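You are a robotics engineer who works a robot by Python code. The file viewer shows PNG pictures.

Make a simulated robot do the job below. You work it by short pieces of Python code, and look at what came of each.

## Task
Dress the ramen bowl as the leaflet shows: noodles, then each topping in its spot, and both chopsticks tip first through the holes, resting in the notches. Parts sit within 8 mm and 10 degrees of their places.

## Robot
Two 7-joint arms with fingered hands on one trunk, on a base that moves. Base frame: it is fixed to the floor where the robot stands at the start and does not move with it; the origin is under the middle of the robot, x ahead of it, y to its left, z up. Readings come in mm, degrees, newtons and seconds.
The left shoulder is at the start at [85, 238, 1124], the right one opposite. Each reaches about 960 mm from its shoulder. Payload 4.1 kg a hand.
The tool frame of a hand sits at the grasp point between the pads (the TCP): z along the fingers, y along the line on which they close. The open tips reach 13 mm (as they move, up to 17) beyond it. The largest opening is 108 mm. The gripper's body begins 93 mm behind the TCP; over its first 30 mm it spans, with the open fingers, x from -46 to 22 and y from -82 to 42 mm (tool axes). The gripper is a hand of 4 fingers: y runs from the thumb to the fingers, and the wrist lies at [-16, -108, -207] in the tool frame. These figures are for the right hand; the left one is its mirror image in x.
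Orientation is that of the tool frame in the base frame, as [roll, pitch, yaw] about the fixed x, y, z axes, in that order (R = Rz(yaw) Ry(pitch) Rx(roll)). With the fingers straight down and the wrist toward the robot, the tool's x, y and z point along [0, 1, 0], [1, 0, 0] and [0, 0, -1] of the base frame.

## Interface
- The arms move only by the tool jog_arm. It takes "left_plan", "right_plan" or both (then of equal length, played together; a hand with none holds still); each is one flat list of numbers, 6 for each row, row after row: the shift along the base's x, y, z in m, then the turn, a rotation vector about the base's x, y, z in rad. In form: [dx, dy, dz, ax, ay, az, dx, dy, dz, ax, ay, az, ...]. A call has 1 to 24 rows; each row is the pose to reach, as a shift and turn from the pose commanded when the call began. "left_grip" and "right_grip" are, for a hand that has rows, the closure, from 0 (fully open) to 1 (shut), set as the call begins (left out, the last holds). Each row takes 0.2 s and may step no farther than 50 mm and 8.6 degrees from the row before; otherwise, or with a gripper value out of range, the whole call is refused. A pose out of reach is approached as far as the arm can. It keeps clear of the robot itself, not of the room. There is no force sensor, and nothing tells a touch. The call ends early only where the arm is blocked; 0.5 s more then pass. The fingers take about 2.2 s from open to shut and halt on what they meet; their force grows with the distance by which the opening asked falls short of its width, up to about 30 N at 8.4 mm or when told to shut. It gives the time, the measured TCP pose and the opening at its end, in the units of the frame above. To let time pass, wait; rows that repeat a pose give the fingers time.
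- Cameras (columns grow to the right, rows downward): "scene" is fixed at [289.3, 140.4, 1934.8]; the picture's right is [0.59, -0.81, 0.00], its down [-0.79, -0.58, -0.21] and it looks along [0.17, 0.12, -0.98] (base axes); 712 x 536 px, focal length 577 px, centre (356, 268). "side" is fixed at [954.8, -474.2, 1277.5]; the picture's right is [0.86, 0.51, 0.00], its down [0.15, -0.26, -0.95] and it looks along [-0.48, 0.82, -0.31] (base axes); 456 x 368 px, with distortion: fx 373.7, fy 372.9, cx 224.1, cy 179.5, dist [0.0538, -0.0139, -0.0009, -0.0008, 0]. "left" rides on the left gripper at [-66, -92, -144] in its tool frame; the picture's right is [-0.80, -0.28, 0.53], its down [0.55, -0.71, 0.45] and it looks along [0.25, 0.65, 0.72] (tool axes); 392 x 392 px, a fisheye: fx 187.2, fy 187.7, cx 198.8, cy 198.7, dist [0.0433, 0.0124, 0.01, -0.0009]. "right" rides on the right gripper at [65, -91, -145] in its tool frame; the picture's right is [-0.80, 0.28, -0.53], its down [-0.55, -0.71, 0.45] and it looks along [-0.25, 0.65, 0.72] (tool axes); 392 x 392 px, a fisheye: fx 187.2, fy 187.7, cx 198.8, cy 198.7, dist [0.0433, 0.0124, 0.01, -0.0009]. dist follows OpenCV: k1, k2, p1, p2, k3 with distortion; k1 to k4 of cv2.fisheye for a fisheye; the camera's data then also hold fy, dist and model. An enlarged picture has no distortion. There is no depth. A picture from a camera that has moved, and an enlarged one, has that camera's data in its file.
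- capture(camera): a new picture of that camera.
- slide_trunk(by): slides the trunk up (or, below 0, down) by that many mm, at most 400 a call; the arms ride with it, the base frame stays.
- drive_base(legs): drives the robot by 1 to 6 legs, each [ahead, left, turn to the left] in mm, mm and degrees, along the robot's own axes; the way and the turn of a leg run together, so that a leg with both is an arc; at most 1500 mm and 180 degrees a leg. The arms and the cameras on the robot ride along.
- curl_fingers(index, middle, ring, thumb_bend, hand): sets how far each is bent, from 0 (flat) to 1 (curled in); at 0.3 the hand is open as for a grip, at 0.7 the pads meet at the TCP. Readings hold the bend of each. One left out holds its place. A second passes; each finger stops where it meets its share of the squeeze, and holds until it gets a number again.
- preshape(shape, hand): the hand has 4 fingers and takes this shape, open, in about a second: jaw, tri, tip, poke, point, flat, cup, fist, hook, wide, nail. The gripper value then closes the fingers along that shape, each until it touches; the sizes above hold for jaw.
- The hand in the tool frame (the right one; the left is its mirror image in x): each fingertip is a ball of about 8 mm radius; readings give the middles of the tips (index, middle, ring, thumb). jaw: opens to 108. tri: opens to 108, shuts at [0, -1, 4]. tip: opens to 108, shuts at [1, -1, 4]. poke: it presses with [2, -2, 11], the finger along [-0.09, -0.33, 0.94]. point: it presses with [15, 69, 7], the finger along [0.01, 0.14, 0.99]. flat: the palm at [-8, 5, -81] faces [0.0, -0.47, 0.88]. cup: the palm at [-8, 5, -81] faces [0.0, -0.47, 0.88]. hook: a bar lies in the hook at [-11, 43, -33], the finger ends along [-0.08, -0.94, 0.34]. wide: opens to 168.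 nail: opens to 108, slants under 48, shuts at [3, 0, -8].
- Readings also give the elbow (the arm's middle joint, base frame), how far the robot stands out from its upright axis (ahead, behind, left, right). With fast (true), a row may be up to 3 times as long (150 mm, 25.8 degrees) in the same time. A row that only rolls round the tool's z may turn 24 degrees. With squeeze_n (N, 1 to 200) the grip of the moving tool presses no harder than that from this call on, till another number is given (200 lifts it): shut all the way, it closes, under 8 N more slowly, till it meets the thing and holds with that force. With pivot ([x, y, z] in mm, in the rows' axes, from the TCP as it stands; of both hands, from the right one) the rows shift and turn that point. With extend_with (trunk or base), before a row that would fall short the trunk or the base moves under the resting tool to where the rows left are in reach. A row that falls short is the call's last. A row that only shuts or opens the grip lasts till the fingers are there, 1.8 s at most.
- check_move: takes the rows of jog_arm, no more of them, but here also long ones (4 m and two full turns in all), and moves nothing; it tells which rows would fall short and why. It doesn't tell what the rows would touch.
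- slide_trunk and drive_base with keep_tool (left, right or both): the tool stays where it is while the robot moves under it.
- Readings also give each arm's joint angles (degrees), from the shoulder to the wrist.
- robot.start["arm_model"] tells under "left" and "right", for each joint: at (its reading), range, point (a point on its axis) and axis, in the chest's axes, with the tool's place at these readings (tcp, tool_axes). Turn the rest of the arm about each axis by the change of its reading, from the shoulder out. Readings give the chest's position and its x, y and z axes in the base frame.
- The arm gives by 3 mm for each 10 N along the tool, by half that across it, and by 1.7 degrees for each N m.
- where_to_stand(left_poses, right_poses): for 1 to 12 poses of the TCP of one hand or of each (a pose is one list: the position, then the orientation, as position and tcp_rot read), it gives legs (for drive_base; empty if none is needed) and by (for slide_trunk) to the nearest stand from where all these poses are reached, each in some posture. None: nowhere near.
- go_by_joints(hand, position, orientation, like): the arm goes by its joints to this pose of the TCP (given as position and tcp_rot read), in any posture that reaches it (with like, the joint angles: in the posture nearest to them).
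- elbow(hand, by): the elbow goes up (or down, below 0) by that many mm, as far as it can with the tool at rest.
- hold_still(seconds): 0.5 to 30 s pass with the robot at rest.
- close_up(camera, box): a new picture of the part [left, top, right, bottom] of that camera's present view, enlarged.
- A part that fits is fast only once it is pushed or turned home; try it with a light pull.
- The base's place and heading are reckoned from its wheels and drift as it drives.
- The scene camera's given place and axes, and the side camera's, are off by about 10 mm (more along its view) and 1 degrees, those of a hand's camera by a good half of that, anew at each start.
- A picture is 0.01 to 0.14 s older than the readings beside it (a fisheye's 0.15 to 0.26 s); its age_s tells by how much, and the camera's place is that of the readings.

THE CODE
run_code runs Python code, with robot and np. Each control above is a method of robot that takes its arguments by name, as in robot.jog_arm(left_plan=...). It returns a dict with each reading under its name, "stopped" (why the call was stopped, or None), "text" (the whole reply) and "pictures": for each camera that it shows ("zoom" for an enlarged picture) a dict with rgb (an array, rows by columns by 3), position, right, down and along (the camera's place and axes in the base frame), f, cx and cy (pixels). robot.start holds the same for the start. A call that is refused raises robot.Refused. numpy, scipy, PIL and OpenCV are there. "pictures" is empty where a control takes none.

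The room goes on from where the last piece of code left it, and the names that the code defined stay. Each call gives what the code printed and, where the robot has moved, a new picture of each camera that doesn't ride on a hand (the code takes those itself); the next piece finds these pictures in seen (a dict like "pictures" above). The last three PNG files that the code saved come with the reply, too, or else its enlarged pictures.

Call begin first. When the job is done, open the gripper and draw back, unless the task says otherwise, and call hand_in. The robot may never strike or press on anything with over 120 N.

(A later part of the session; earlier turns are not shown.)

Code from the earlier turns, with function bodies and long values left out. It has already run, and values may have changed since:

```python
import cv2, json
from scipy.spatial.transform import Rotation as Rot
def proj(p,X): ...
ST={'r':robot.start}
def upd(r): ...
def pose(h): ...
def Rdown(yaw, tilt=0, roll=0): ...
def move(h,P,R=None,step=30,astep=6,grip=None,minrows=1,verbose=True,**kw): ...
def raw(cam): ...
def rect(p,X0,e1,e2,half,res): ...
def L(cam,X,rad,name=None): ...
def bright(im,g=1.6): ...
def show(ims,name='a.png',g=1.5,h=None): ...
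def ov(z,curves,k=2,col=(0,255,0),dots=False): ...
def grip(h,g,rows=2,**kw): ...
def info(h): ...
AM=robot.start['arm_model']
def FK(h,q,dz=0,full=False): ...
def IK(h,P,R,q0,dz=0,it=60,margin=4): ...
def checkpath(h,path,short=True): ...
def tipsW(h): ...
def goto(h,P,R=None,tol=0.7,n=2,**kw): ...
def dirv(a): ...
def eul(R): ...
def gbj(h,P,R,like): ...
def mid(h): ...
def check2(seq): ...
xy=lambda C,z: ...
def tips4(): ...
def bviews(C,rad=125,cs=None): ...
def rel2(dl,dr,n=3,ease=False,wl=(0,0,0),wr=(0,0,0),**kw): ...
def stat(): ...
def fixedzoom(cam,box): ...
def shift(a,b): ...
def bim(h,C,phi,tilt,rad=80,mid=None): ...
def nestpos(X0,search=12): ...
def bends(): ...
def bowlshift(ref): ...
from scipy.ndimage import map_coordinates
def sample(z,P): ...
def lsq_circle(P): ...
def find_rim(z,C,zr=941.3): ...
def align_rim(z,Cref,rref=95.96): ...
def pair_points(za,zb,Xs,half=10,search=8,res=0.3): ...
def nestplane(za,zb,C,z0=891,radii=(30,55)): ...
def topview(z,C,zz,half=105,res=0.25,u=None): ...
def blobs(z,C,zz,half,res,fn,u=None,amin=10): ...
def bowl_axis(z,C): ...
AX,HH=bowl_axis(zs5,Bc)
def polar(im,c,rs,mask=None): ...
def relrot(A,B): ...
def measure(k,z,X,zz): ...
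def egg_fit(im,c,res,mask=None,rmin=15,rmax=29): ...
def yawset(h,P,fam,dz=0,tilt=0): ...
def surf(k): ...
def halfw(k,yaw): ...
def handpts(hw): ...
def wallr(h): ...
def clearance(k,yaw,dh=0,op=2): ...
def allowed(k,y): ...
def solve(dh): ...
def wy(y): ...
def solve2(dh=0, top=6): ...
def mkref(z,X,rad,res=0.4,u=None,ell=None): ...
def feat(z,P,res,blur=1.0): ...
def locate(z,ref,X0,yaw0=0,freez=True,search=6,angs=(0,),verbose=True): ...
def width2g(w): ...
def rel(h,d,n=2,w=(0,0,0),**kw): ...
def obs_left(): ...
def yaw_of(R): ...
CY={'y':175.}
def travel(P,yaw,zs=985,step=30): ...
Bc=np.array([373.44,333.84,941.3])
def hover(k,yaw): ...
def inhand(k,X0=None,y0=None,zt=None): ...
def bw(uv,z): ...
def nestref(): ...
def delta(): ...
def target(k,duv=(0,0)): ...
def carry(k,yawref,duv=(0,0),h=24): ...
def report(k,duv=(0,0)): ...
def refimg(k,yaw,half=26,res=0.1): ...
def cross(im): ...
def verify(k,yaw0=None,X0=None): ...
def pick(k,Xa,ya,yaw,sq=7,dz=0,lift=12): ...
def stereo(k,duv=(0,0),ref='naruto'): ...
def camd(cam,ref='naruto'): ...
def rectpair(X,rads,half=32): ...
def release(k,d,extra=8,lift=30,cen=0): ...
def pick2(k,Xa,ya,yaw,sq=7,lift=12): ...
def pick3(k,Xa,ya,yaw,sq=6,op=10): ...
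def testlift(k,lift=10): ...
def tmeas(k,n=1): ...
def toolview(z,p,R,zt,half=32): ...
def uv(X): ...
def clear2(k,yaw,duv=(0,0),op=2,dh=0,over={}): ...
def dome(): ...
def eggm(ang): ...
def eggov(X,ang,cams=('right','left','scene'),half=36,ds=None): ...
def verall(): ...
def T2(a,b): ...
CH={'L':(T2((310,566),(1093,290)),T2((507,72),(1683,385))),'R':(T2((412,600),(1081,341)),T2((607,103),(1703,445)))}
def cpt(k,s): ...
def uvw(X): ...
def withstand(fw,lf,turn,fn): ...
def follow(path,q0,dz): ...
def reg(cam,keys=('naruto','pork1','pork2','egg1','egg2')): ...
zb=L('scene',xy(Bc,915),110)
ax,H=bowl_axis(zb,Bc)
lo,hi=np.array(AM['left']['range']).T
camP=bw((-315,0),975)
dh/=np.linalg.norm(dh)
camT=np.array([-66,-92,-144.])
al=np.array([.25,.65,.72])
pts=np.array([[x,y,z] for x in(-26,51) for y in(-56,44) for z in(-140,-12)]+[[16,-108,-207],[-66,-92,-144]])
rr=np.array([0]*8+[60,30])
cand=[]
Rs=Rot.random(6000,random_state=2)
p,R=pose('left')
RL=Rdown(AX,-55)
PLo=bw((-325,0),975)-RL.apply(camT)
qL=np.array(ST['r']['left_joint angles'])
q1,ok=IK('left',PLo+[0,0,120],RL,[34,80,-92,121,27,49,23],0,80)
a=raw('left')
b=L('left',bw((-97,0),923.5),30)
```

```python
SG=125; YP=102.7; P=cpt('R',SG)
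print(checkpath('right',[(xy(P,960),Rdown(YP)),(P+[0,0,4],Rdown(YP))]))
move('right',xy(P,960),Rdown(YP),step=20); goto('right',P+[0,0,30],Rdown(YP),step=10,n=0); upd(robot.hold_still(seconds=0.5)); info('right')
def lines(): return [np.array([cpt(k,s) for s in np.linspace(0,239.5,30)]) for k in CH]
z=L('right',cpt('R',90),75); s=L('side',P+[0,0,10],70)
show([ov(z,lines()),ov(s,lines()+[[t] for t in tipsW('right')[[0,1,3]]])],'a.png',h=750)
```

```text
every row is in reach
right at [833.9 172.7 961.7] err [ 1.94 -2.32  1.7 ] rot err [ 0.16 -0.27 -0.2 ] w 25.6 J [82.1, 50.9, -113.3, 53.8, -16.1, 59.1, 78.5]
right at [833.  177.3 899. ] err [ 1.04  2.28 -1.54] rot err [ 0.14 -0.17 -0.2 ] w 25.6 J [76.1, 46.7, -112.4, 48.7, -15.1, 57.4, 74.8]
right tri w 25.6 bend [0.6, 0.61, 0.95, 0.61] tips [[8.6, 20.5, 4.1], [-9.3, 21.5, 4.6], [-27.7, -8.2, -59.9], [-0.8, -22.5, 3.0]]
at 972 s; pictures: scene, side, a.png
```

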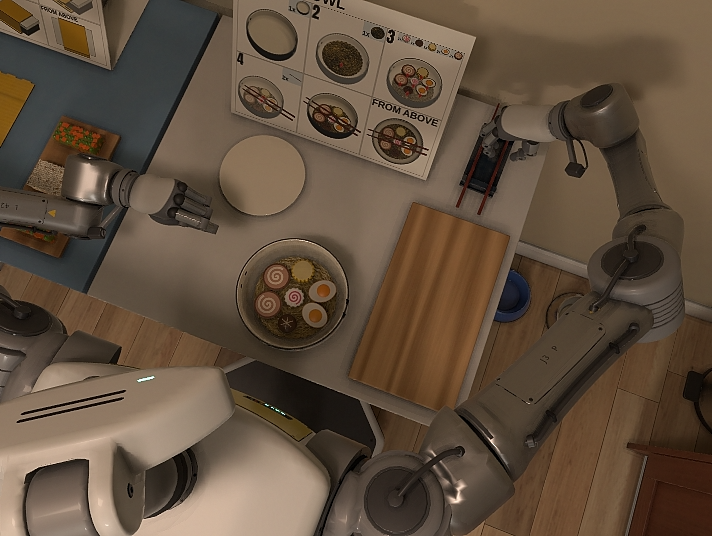

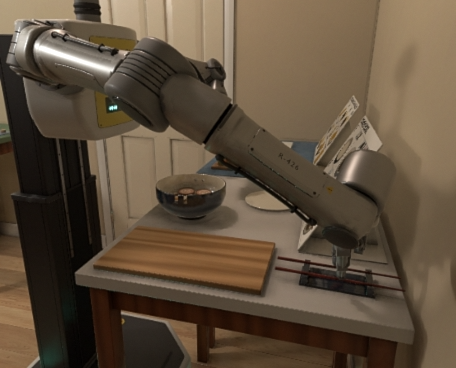

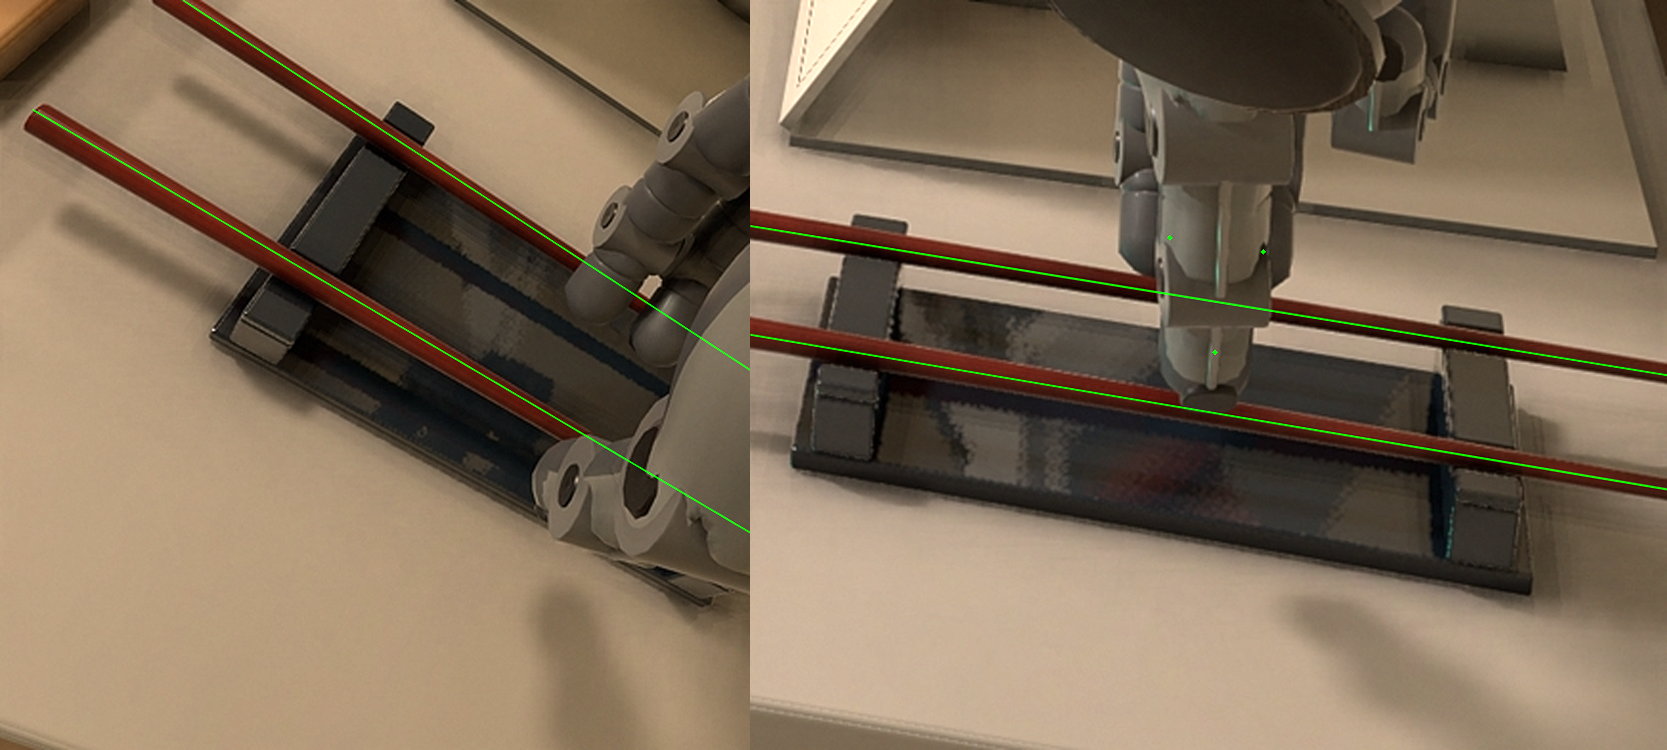

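```python
def redline(z,A,B,n=12,half=7,perp=None):
    # centre line of a red stick near segment A-B: returns pixel points
    im=np.asarray(z['rgb']).astype(np.float32); red=(im[...,0]+4)/(im[...,1]+4); out=[]
    a,b=proj(z,np.array([A,B])); t=(b-a)/np.linalg.norm(b-a); nn=np.array([-t[1],t[0]])
    for f in np.linspace(0,1,n):
        X=np.array(A)*(1-f)+np.array(B)*f; c0=proj(z,X[None])[0]; ppm=z['f']/np.linalg.norm(X-z['position'])
        ss=np.arange(-half*ppm,half*ppm,0.25); v=map_coordinates(red,[c0[1]+ss*nn[1],c0[0]+ss*nn[0]],order=1,cval=0)
        m=v>2.1
        if m.sum()<4 or m[0] or m[-1]: continue
        i=np.where(m)[0]; w=(ss[i[-1]]-ss[i[0]])/ppm
        if 2.5<w<10 and m[i[0]:i[-1]].mean()>0.8: out.append((f,c0+nn*(ss[i[0]]+ss[i[-1]])/2,w,(ss[i[0]]+ss[i[-1]])/2/ppm))
    return out
p,R=pose('right'); rel('right',P+[0,-0.8,4.0]-p,n=7); upd(robot.hold_still(seconds=0.5)); print(pose('right')[0]); info('right')
z=L('right',cpt('R',90),75); s=L('side',P+[0,0,5],45); z2=L('right',pose('right')[0],35)
for k in 'RL':
    o=redline(z,cpt(k,5),cpt(k,105)); print(k,[(round(a[0],2),round(a[2],1),round(a[3],1)) for a in o])
show([ov(z2,lines()+[[t] for t in tipsW('right')[[0,1,3]]]),ov(s,lines()+[[t] for t in tipsW('right')[[0,1,3]]])],'a.png',h=750)
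```

```text
[831.3 175.  873.1]
right tri w 25.6 bend [0.6, 0.61, 0.95, 0.61] tips [[8.6, 20.5, 4.1], [-9.3, 21.5, 4.6], [-27.7, -8.2, -59.9], [-0.8, -22.5, 3.0]]
R [(np.float64(0.09), np.float64(6.6), np.float64(0.7)), (np.float64(0.18), np.float64(6.5), np.float64(0.7)), (np.float64(0.27), np.float64(6.2), np.float64(0.6)), (np.float64(0.36), np.float64(6.0), np.float64(0.7)), (np.float64(0.45), np.float64(5.9), np.float64(0.8)), (np.float64(0.55), np.float64(6.8), np.float64(0.6)), (np.float64(0.64), np.float64(5.1), np.float64(0.8)), (np.float64(0.73), np.float64(5.3), np.float64(0.9)), (np.float64(0.82), np.float64(5.1), np.float64(0.9)), (np.float64(0.91), np.float64(5.1), np.float64(0.9)), (np.float64(1.0), np.float64(4.9), np.float64(0.9))]
L [(np.float64(0.0), np.float64(4.0), np.float64(1.7)), (np.float64(0.09), np.float64(6.0), np.float64(0.5)), (np.float64(0.18), np.float64(5.6), np.float64(0.5)), (np.float64(0.27), np.float64(6.2), np.float64(0.8)), (np.float64(0.36), np.float64(6.0), np.float64(0.8)), (np.float64(0.45), np.float64(5.4), np.float64(0.6)), (np.float64(0.55), np.float64(6.3), np.float64(0.4)), (np.float64(0.64), np.float64(6.8), np.float64(0.3)), (np.float64(0.73), np.float64(5.4), np.float64(0.9)), (np.float64(0.82), np.float64(5.3), np.float64(0.9)), (np.float64(0.91), np.float64(4.7), np.float64(0.9)), (np.float64(1.0), np.float64(4.7), np.float64(0.8))]
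at 974 s; pictures: scene, side, a.png
```

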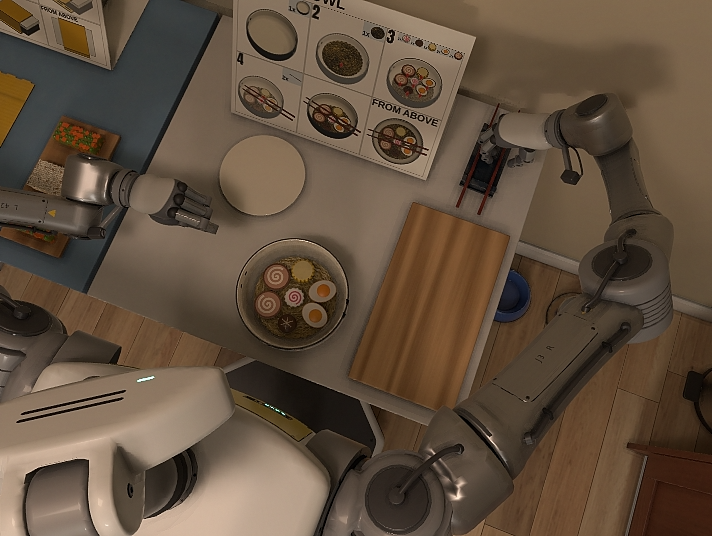

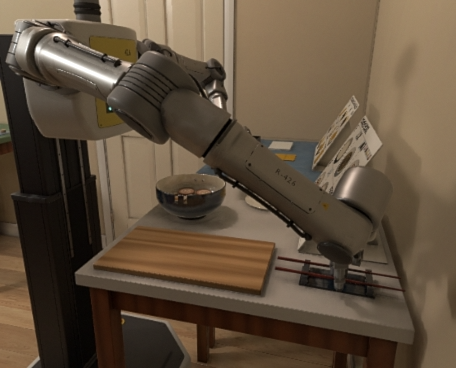

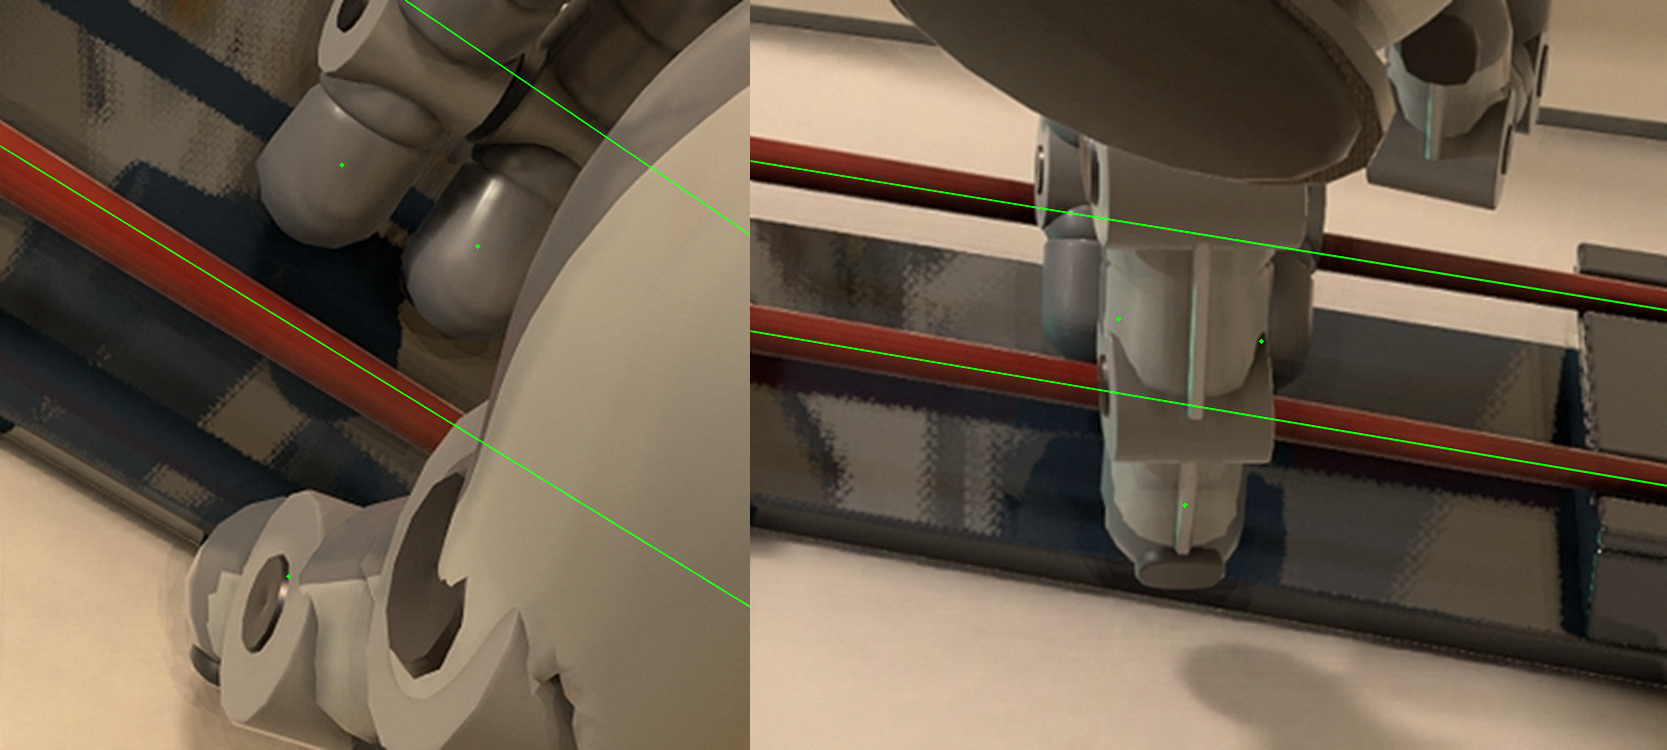

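```python
p,R=pose('right'); rel('right',R.apply([0,1.3,0.4]),n=1)
grip('right',1.0,rows=3,squeeze_n=7.5); upd(robot.hold_still(seconds=1.2)); info('right')
z0=L('right',pose('right')[0],35); s0=L('side',P+[0,0,5],135)
rel('right',[0,0,16],n=5); upd(robot.hold_still(seconds=1)); info('right')
z1=L('right',pose('right')[0],35); s1=L('side',P+[0,0,5],135)
show([z0,z1],'a.png',h=650); show([s0,s1],'b.png',h=700)
```

```text
right tri w 1.7 bend [0.69, 0.7, 1.0, 0.7] tips [[10.1, 8.0, 4.1], [-8.9, 8.3, 4.7], [-27.2, -3.9, -70.4], [0.6, -9.3, 2.9]]
right tri w 0.9 bend [0.69, 0.7, 1.0, 0.7] tips [[9.4, 7.8, 5.3], [-8.9, 8.3, 4.7], [-27.2, -3.9, -70.4], [0.6, -9.3, 2.9]]
at 980 s; pictures: scene, side, a.png, b.png
```

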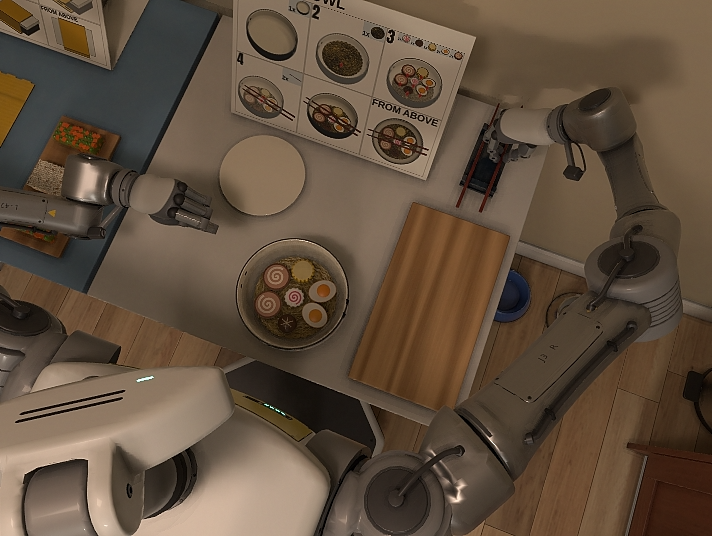

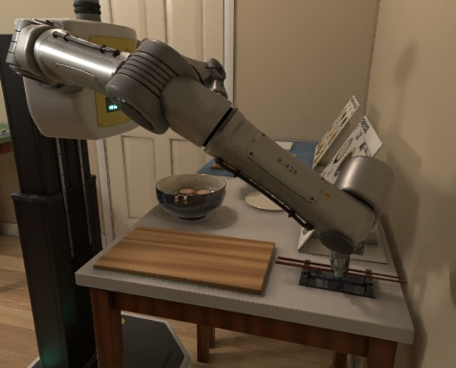

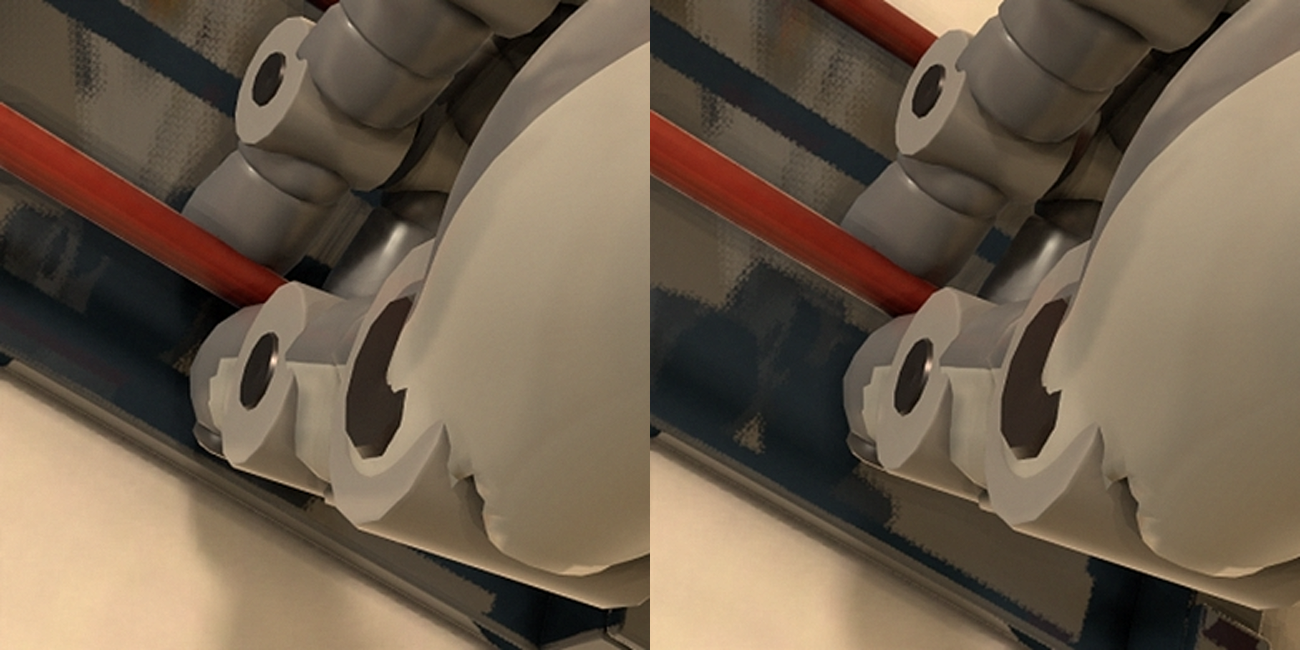

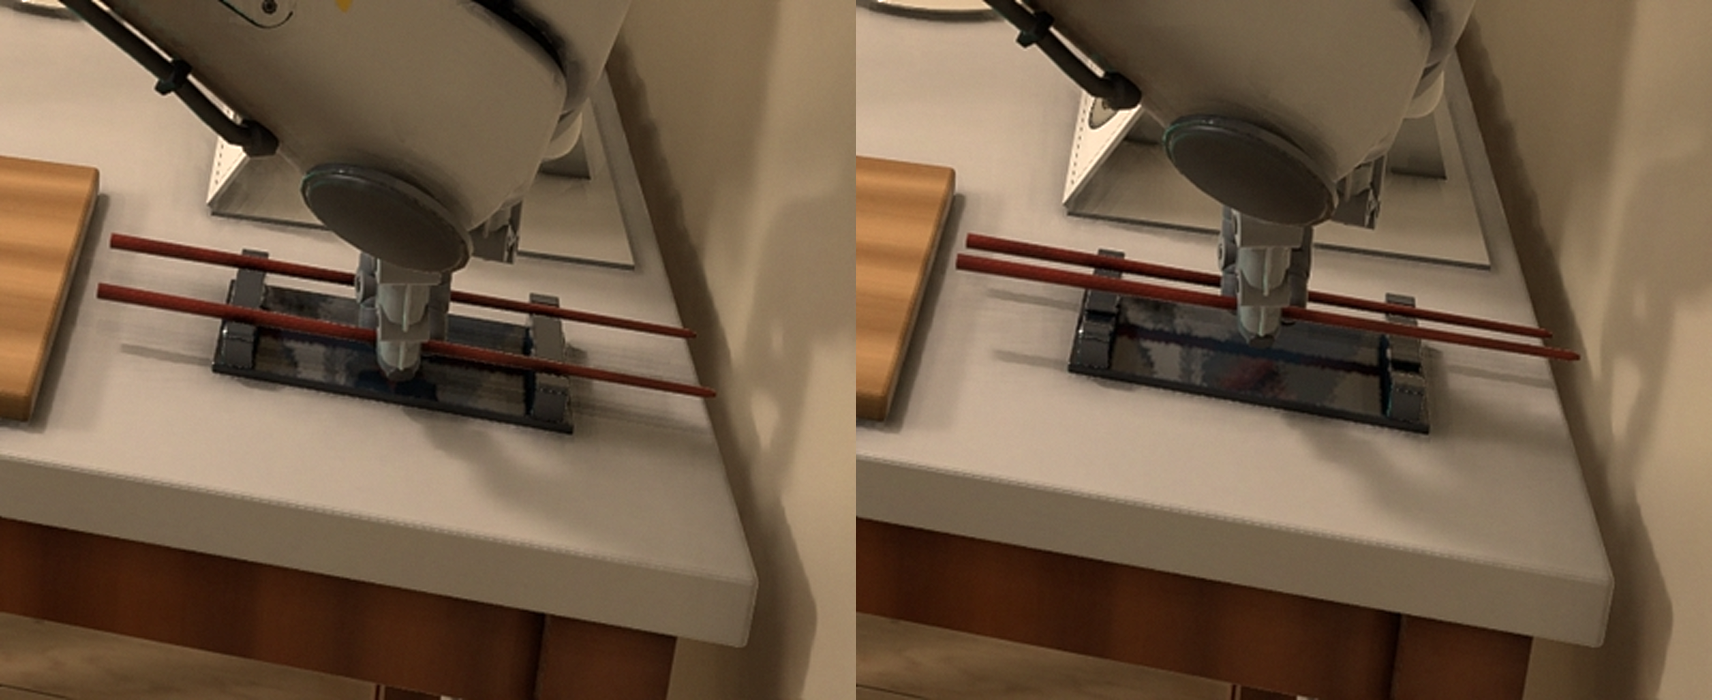

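```python
YQ=AX+270; RQ=Rdown(YQ); print(YQ)
p,R=pose('right'); W1=np.array([600,150,985.]); W2=bw((70,12),985)
print(checkpath('right',[(xy(p,960),R),(W1,R),(W2,RQ),(bw((28,12),928),RQ),(bw((-6,12),928),RQ)]))
move('right',xy(p,960),R,step=12); move('right',W1,Rdown(YP),step=20); info('right')
move('right',W2,RQ,step=15,astep=4.5); upd(robot.hold_still(seconds=0.7)); info('right')
p,R=pose('right'); a=L('scene',p,135); b=L('side',p,135); c=L('left',p,135); show([a,b,c],'a.png',h=560)
```

```text
199.17988996715044
every row is in reach
right at [831.5 175.2 961.2] err [0.5 0.1 1.2] rot err [0. 0. 0.] w 1.3 J [82.3, 50.9, -113.8, 54.7, -15.9, 58.4, 78.7]
right at [599.6 149.9 985.8] err [-0.4 -0.1  0.8] rot err [0.08 0.12 0.1 ] w 1.5 J [92.3, 76.2, -121.8, 111.7, -34.6, 29.6, 96.0]
right tri w 1.5 bend [0.69, 0.7, 1.0, 0.69] tips [[9.2, 8.4, 5.5], [-9.3, 8.5, 4.2], [-27.2, -3.9, -70.4], [0.6, -9.3, 2.9]]
right at [407.7 270.1 985.3] err [-0.07 -1.57  0.3 ] rot err [-0.09 -0.03 -0.08] w 1.3 J [98.8, 36.2, -111.8, 112.4, -47.3, 62.2, 63.3]
right tri w 1.3 bend [0.69, 0.7, 1.0, 0.7] tips [[8.8, 7.6, 3.7], [-10.2, 9.2, 4.7], [-27.2, -3.9, -70.4], [0.6, -9.3, 2.9]]
at 991 s; pictures: scene, side, a.png
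```

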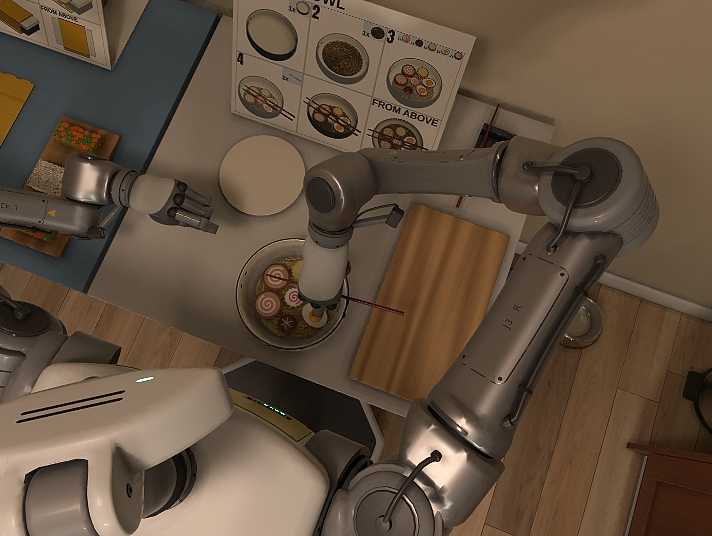

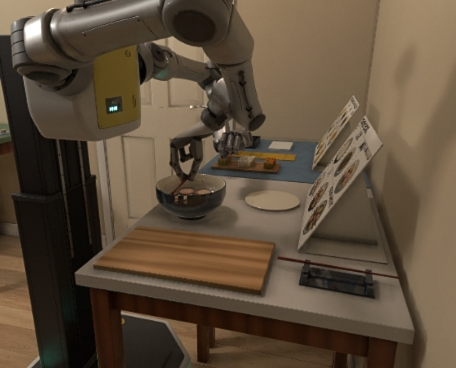

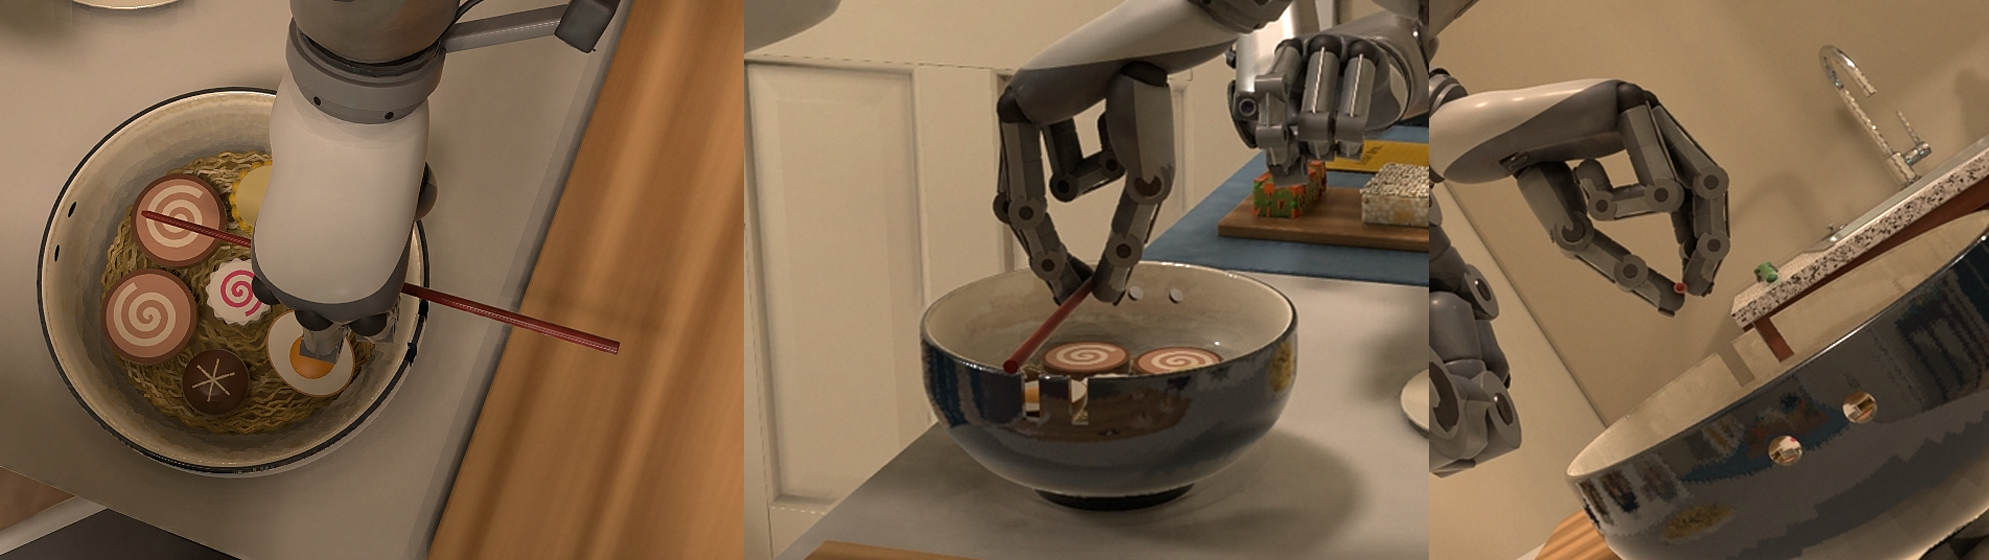

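```python
EU,EV,EZ=dirv(AX),dirv(AX+90),np.array([0,0,1.])
def b3(u,v,z): return bw((u,v),z)
def bf(X): return np.r_[uv(X),X[2]]
def gview(cam,X,plane,half=(20,20),res=0.07,z=None,d=np.zeros(3),marks=()):
    # rectified, gridded view; plane 'top': (u right, v up); 'L': seen from the hole side (v left); 'S': seen from the notch side (v right)
    X=np.array(X,float); z=z or L(cam,X+d,max(half)*1.25)
    e1,e2={'top':(EU,EV),'L':(-EV,EZ),'S':(EV,EZ)}[plane]
    im=np.ascontiguousarray(bright(rect(z,X+d,e1,e2,half,res),1.5)); h,w=im.shape[:2]; B=bf(X)
    c1={'top':B[0],'L':-B[1],'S':B[1]}[plane]; c2=B[1] if plane=='top' else B[2]; sg=-1 if plane=='L' else 1
    for a in range(int(np.ceil((c1-half[0]))),int(c1+half[0])+1):
        x=int(round((a-c1+half[0])/res))
        if a%5==0: cv2.line(im,(x,0),(x,14),(0,255,0),1); cv2.putText(im,str(a*sg),(x-12,28),0,0.42,(0,255,0),1)
        else: cv2.line(im,(x,0),(x,6),(0,255,0),1)
        if a%5==0:
            for b in range(int(np.ceil(c2-half[1])),int(c2+half[1])+1):
                if b%5==0: cv2.drawMarker(im,(x,int(round((c2+half[1]-b)/res))),(0,255,0),cv2.MARKER_CROSS,5)
    for b in range(int(np.ceil(c2-half[1])),int(c2+half[1])+1):
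        y=int(round((c2+half[1]-b)/res)); cv2.line(im,(0,y),(14 if b%5==0 else 6,y),(0,255,0),1)
        if b%5==0: cv2.putText(im,str(b),(16,y+4),0,0.42,(0,255,0),1)
    for M,r_ in marks:
        o=z['position']; nrm=np.cross(e1,e2); M=np.array(M)+d; Y=o+(M-o)*((X+d-o)@nrm)/((M-o)@nrm)-(X+d)
        cv2.circle(im,(int(round((Y@e1+half[0])/res)),int(round((half[1]-Y@e2)/res))),int(r_/res),(0,255,255),1)
    return im
p,R=pose('right'); print(bf(p))
show([gview('scene',b3(-45,12,981),'top'),gview('left',b3(-45,12,981),'L'),gview('scene',b3(195,12,981),'top')],'a.png',g=1)
show([gview('side',b3(195,12,981),'S'),gview('side',b3(97,0,928),'S',(24,20)),gview('side',b3(-92.8,0,925),'S',(24,20))],'b.png',g=1)
show([gview('left',b3(-97,0,925),'L',(24,20)),gview('left',b3(93,0,928),'L',(24,20)),gview('scene',b3(-92,0,923.5),'top',(20,20))],'c.png',g=1)
```

```text
[ 71.14  11.42 985.2 ]
at 991 s; pictures: a.png, b.png, c.png
```

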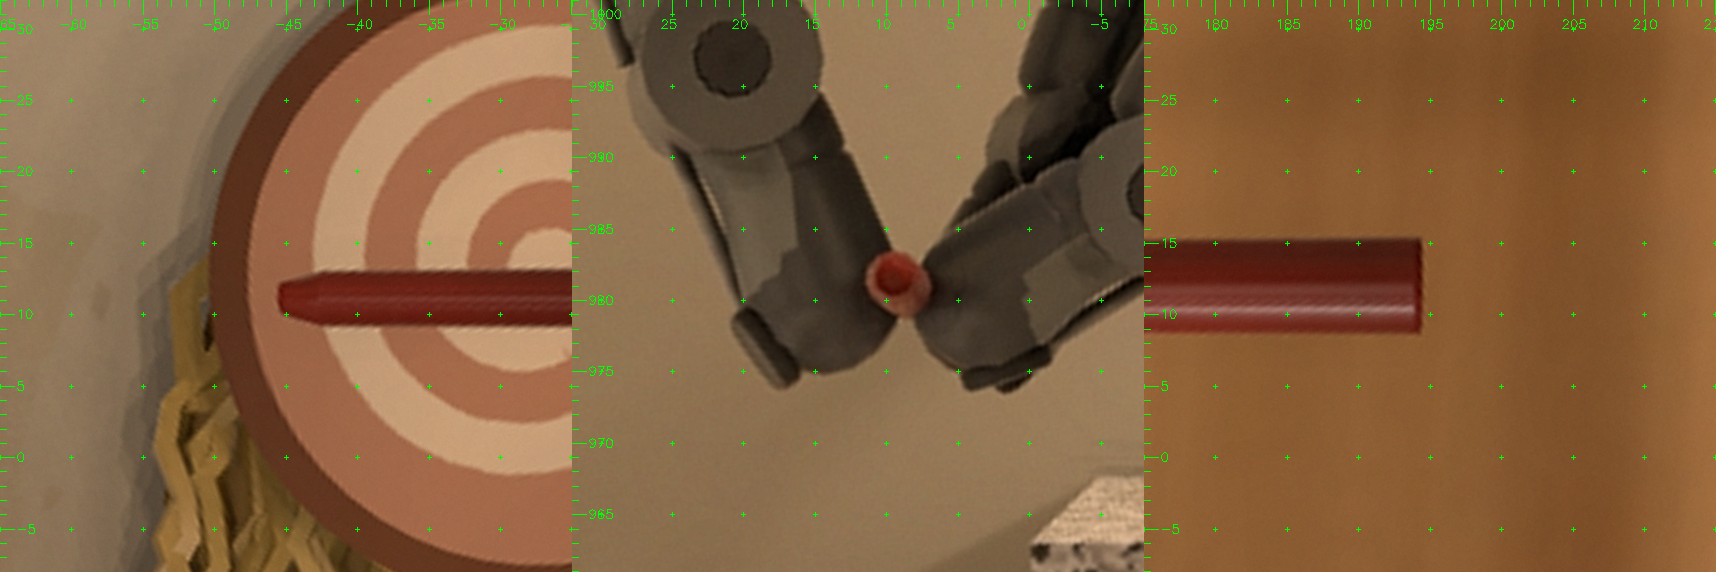

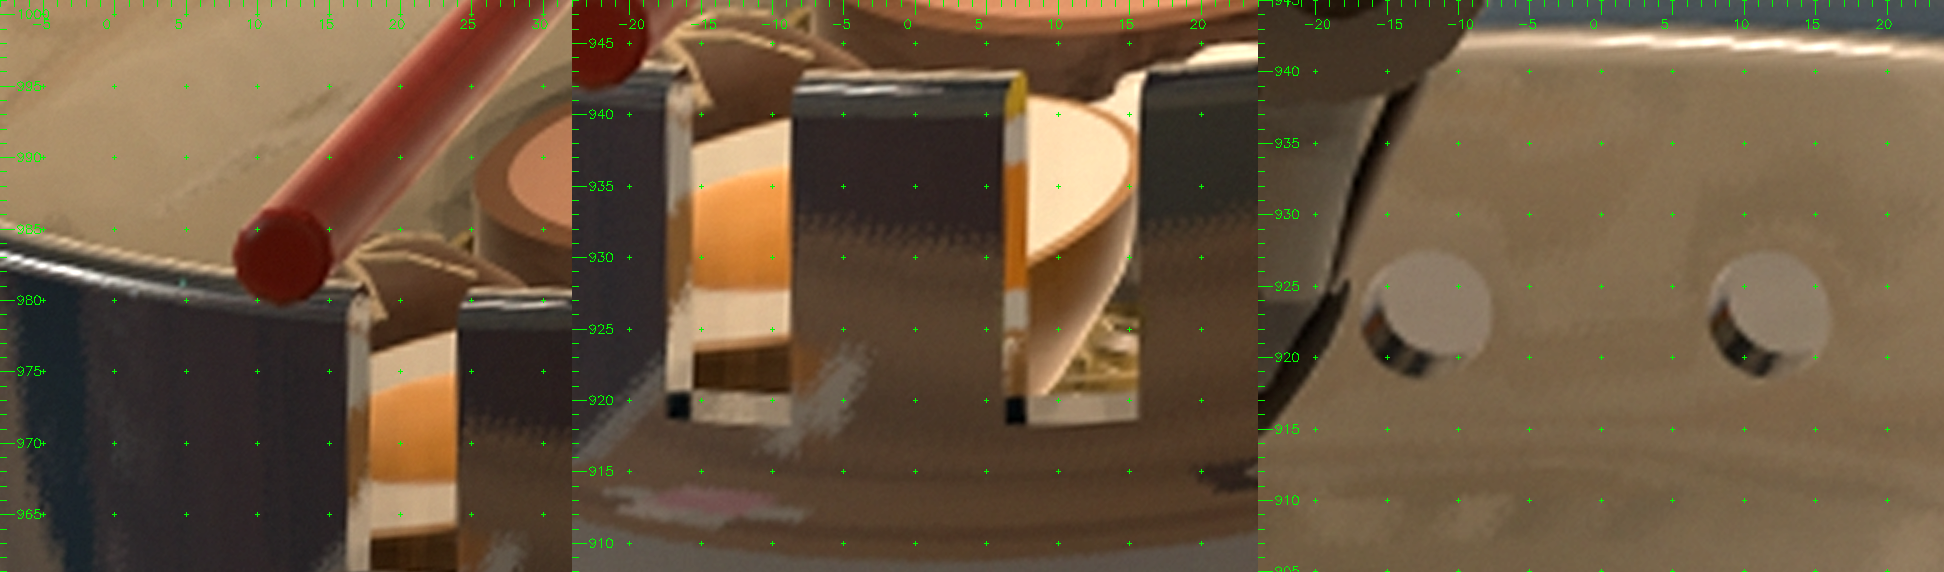

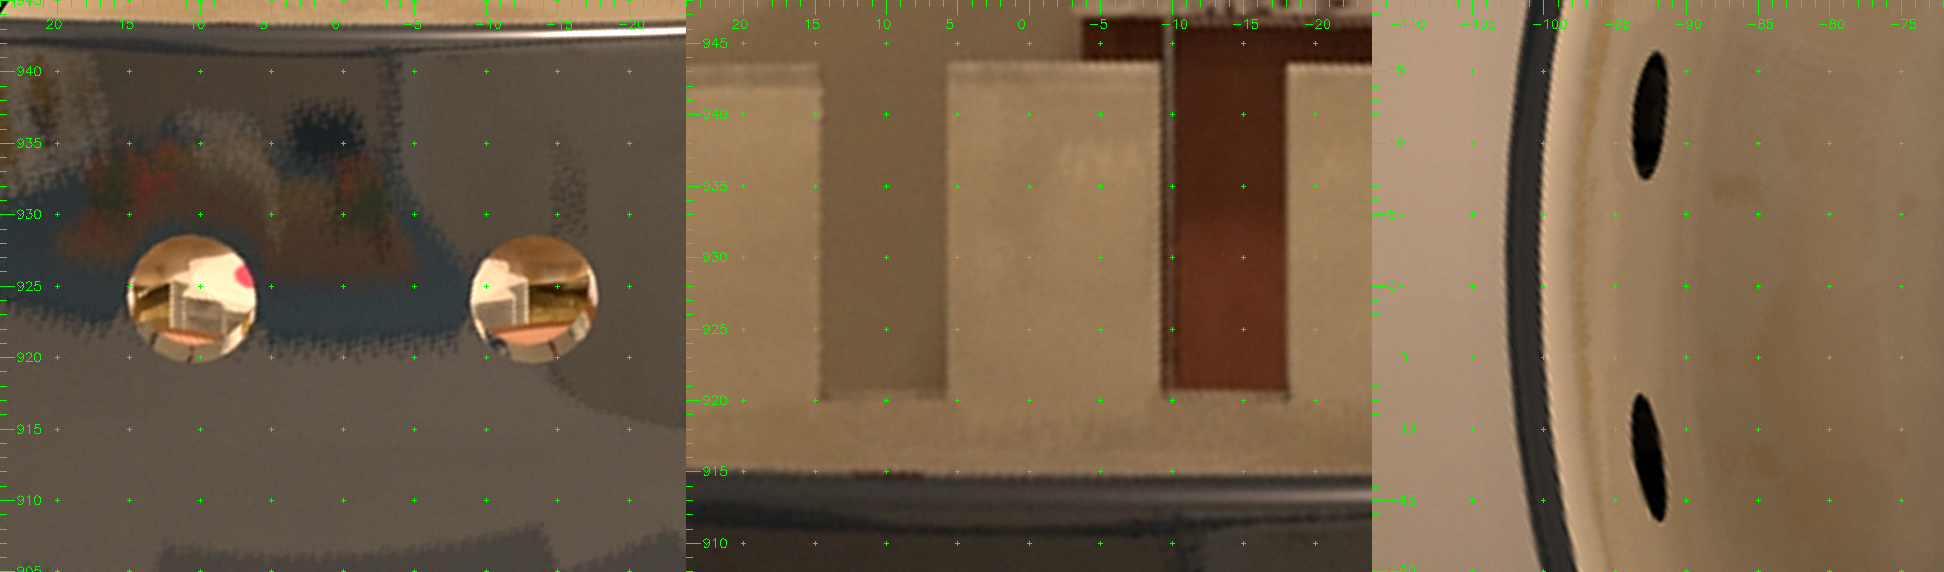

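```python
dL=-1.5*EV+0.9*EZ
STK={'tip':b3(-45.5,11.0,980.9),'butt':b3(194.2,11.7,983.3)}
def stk_move(du=0,dv=0,dz=0,pitch=0,yaw=0,step=4,about='tip'):
    # shift the tip by (du,dv,dz); pitch>0 raises the butt; yaw>0 moves the butt to +v
    p,R=pose('right'); d=du*EU+dv*EV+dz*EZ; w=np.radians(-pitch*EV+yaw*EZ); Rw=Rot.from_rotvec(w); C=STK[about].copy()
    dp=C+Rw.apply(p-C)+d-p; n=int(max(1,np.ceil(np.linalg.norm(dp)/step),np.ceil(abs(pitch)/1.5)))
    r=rel('right',dp,n=n,w=w); upd(robot.hold_still(seconds=0.5))
    for k in STK: STK[k]=C+Rw.apply(STK[k]-C)+d
    print('tcp',bf(pose('right')[0]),'tip',bf(STK['tip']),'butt',bf(STK['butt']),'w',r['right_width'],r.get('stopped'))
def at_u(u): t,b=STK['tip'],STK['butt']; return t+(b-t)*(u-bf(t)[0])/(bf(b)[0]-bf(t)[0])
def stk_look():
    t,b=STK['tip'],STK['butt']; N=at_u(96)
    show([gview('scene',t,'top',(18,18),marks=[(t,1.1)]),gview('left',t,'L',(18,18),d=dL,marks=[(t,1.1)]),gview('scene',b,'top',(18,18),marks=[(b,3.3)])],'a.png',g=1)
    show([gview('side',b,'S',(18,18),marks=[(b,3.3)]),gview('side',xy(N,931),'S',(18,18),marks=[(N,3)]),gview('scene',xy(N,941),'top',(18,18),marks=[(N,3)])],'b.png',g=1)
stk_move(-39,0.9,-39,pitch=2,yaw=-0.2,step=8); stk_look()
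```

```text
tcp [ 33.14  12.36 950.  ] tip [-84.5  11.9 941.9] butt [154.97  11.76 952.66] w 1.7 None
at 993 s; pictures: scene, side, a.png, b.png
```

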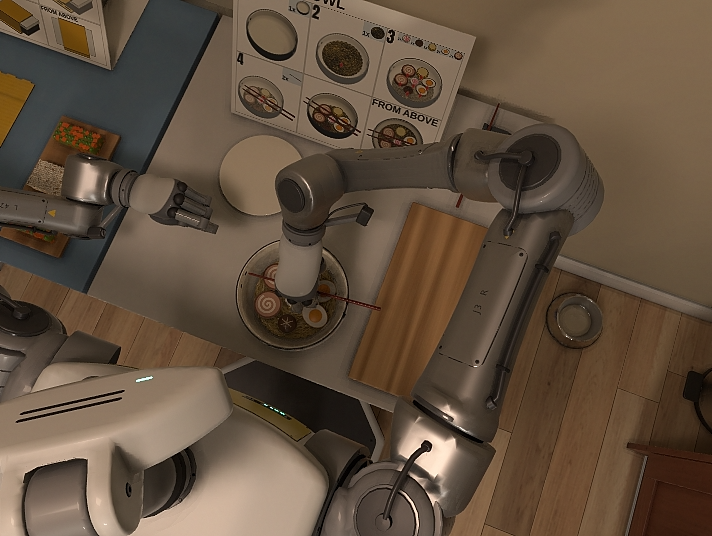

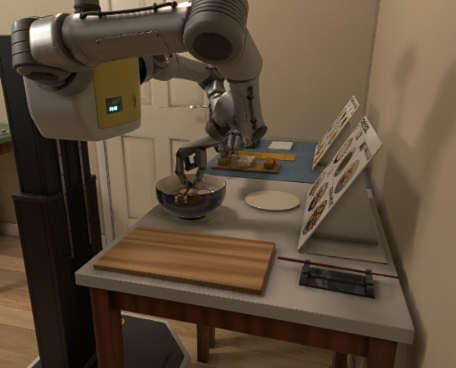

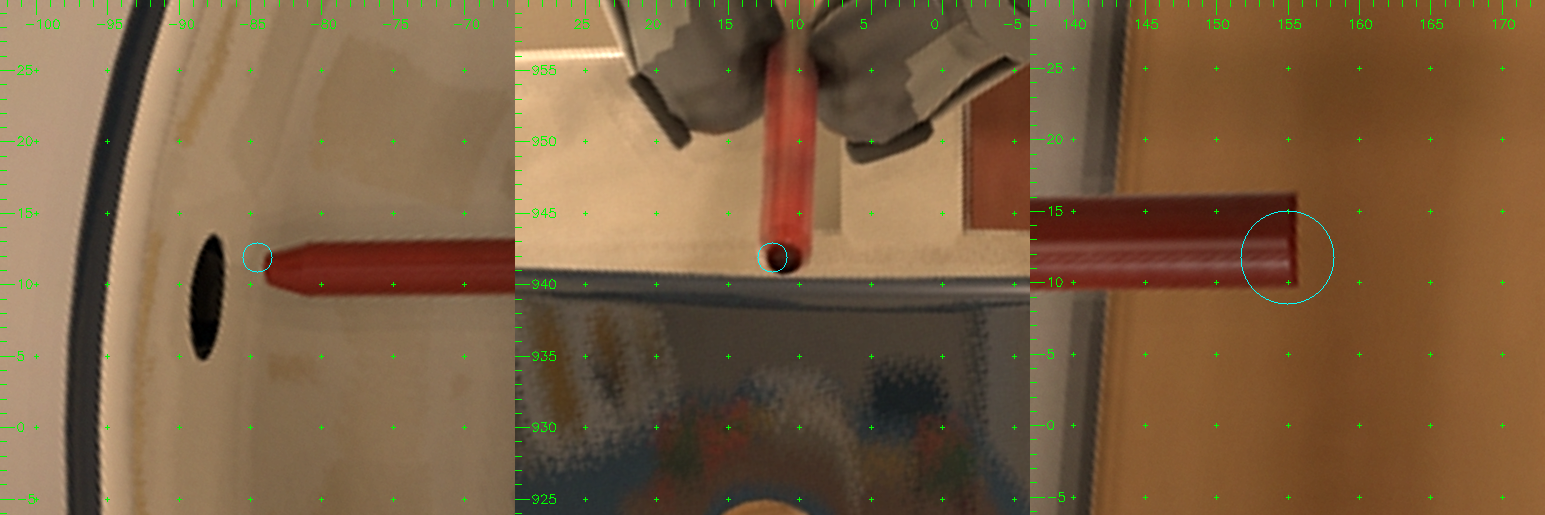

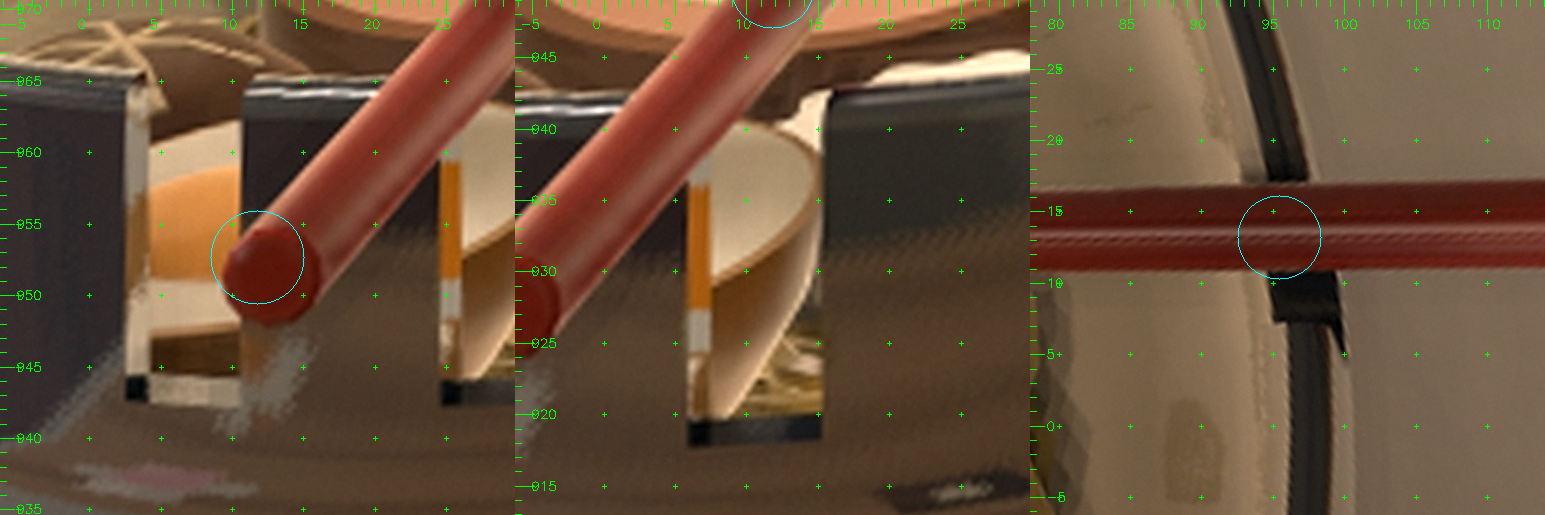

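```python
STK={'tip':b3(-84.0,11.1,941.8),'butt':b3(155.6,12.9,951.6)}
stk_move(0,0.8,-2,yaw=-0.42); stk_move(-2,0,-16.6,step=3); stk_look()
```

```text
tcp [ 30.96  12.48 947.5 ] tip [-84.   11.9 939.8] butt [155.61  11.94 949.6 ] w 1.2 None
tcp [ 27.9   10.37 931.5 ] tip [-86.   11.9 923.2] butt [153.61  11.94 933.  ] w 1.6 None
at 997 s; pictures: scene, side, a.png, b.png
```

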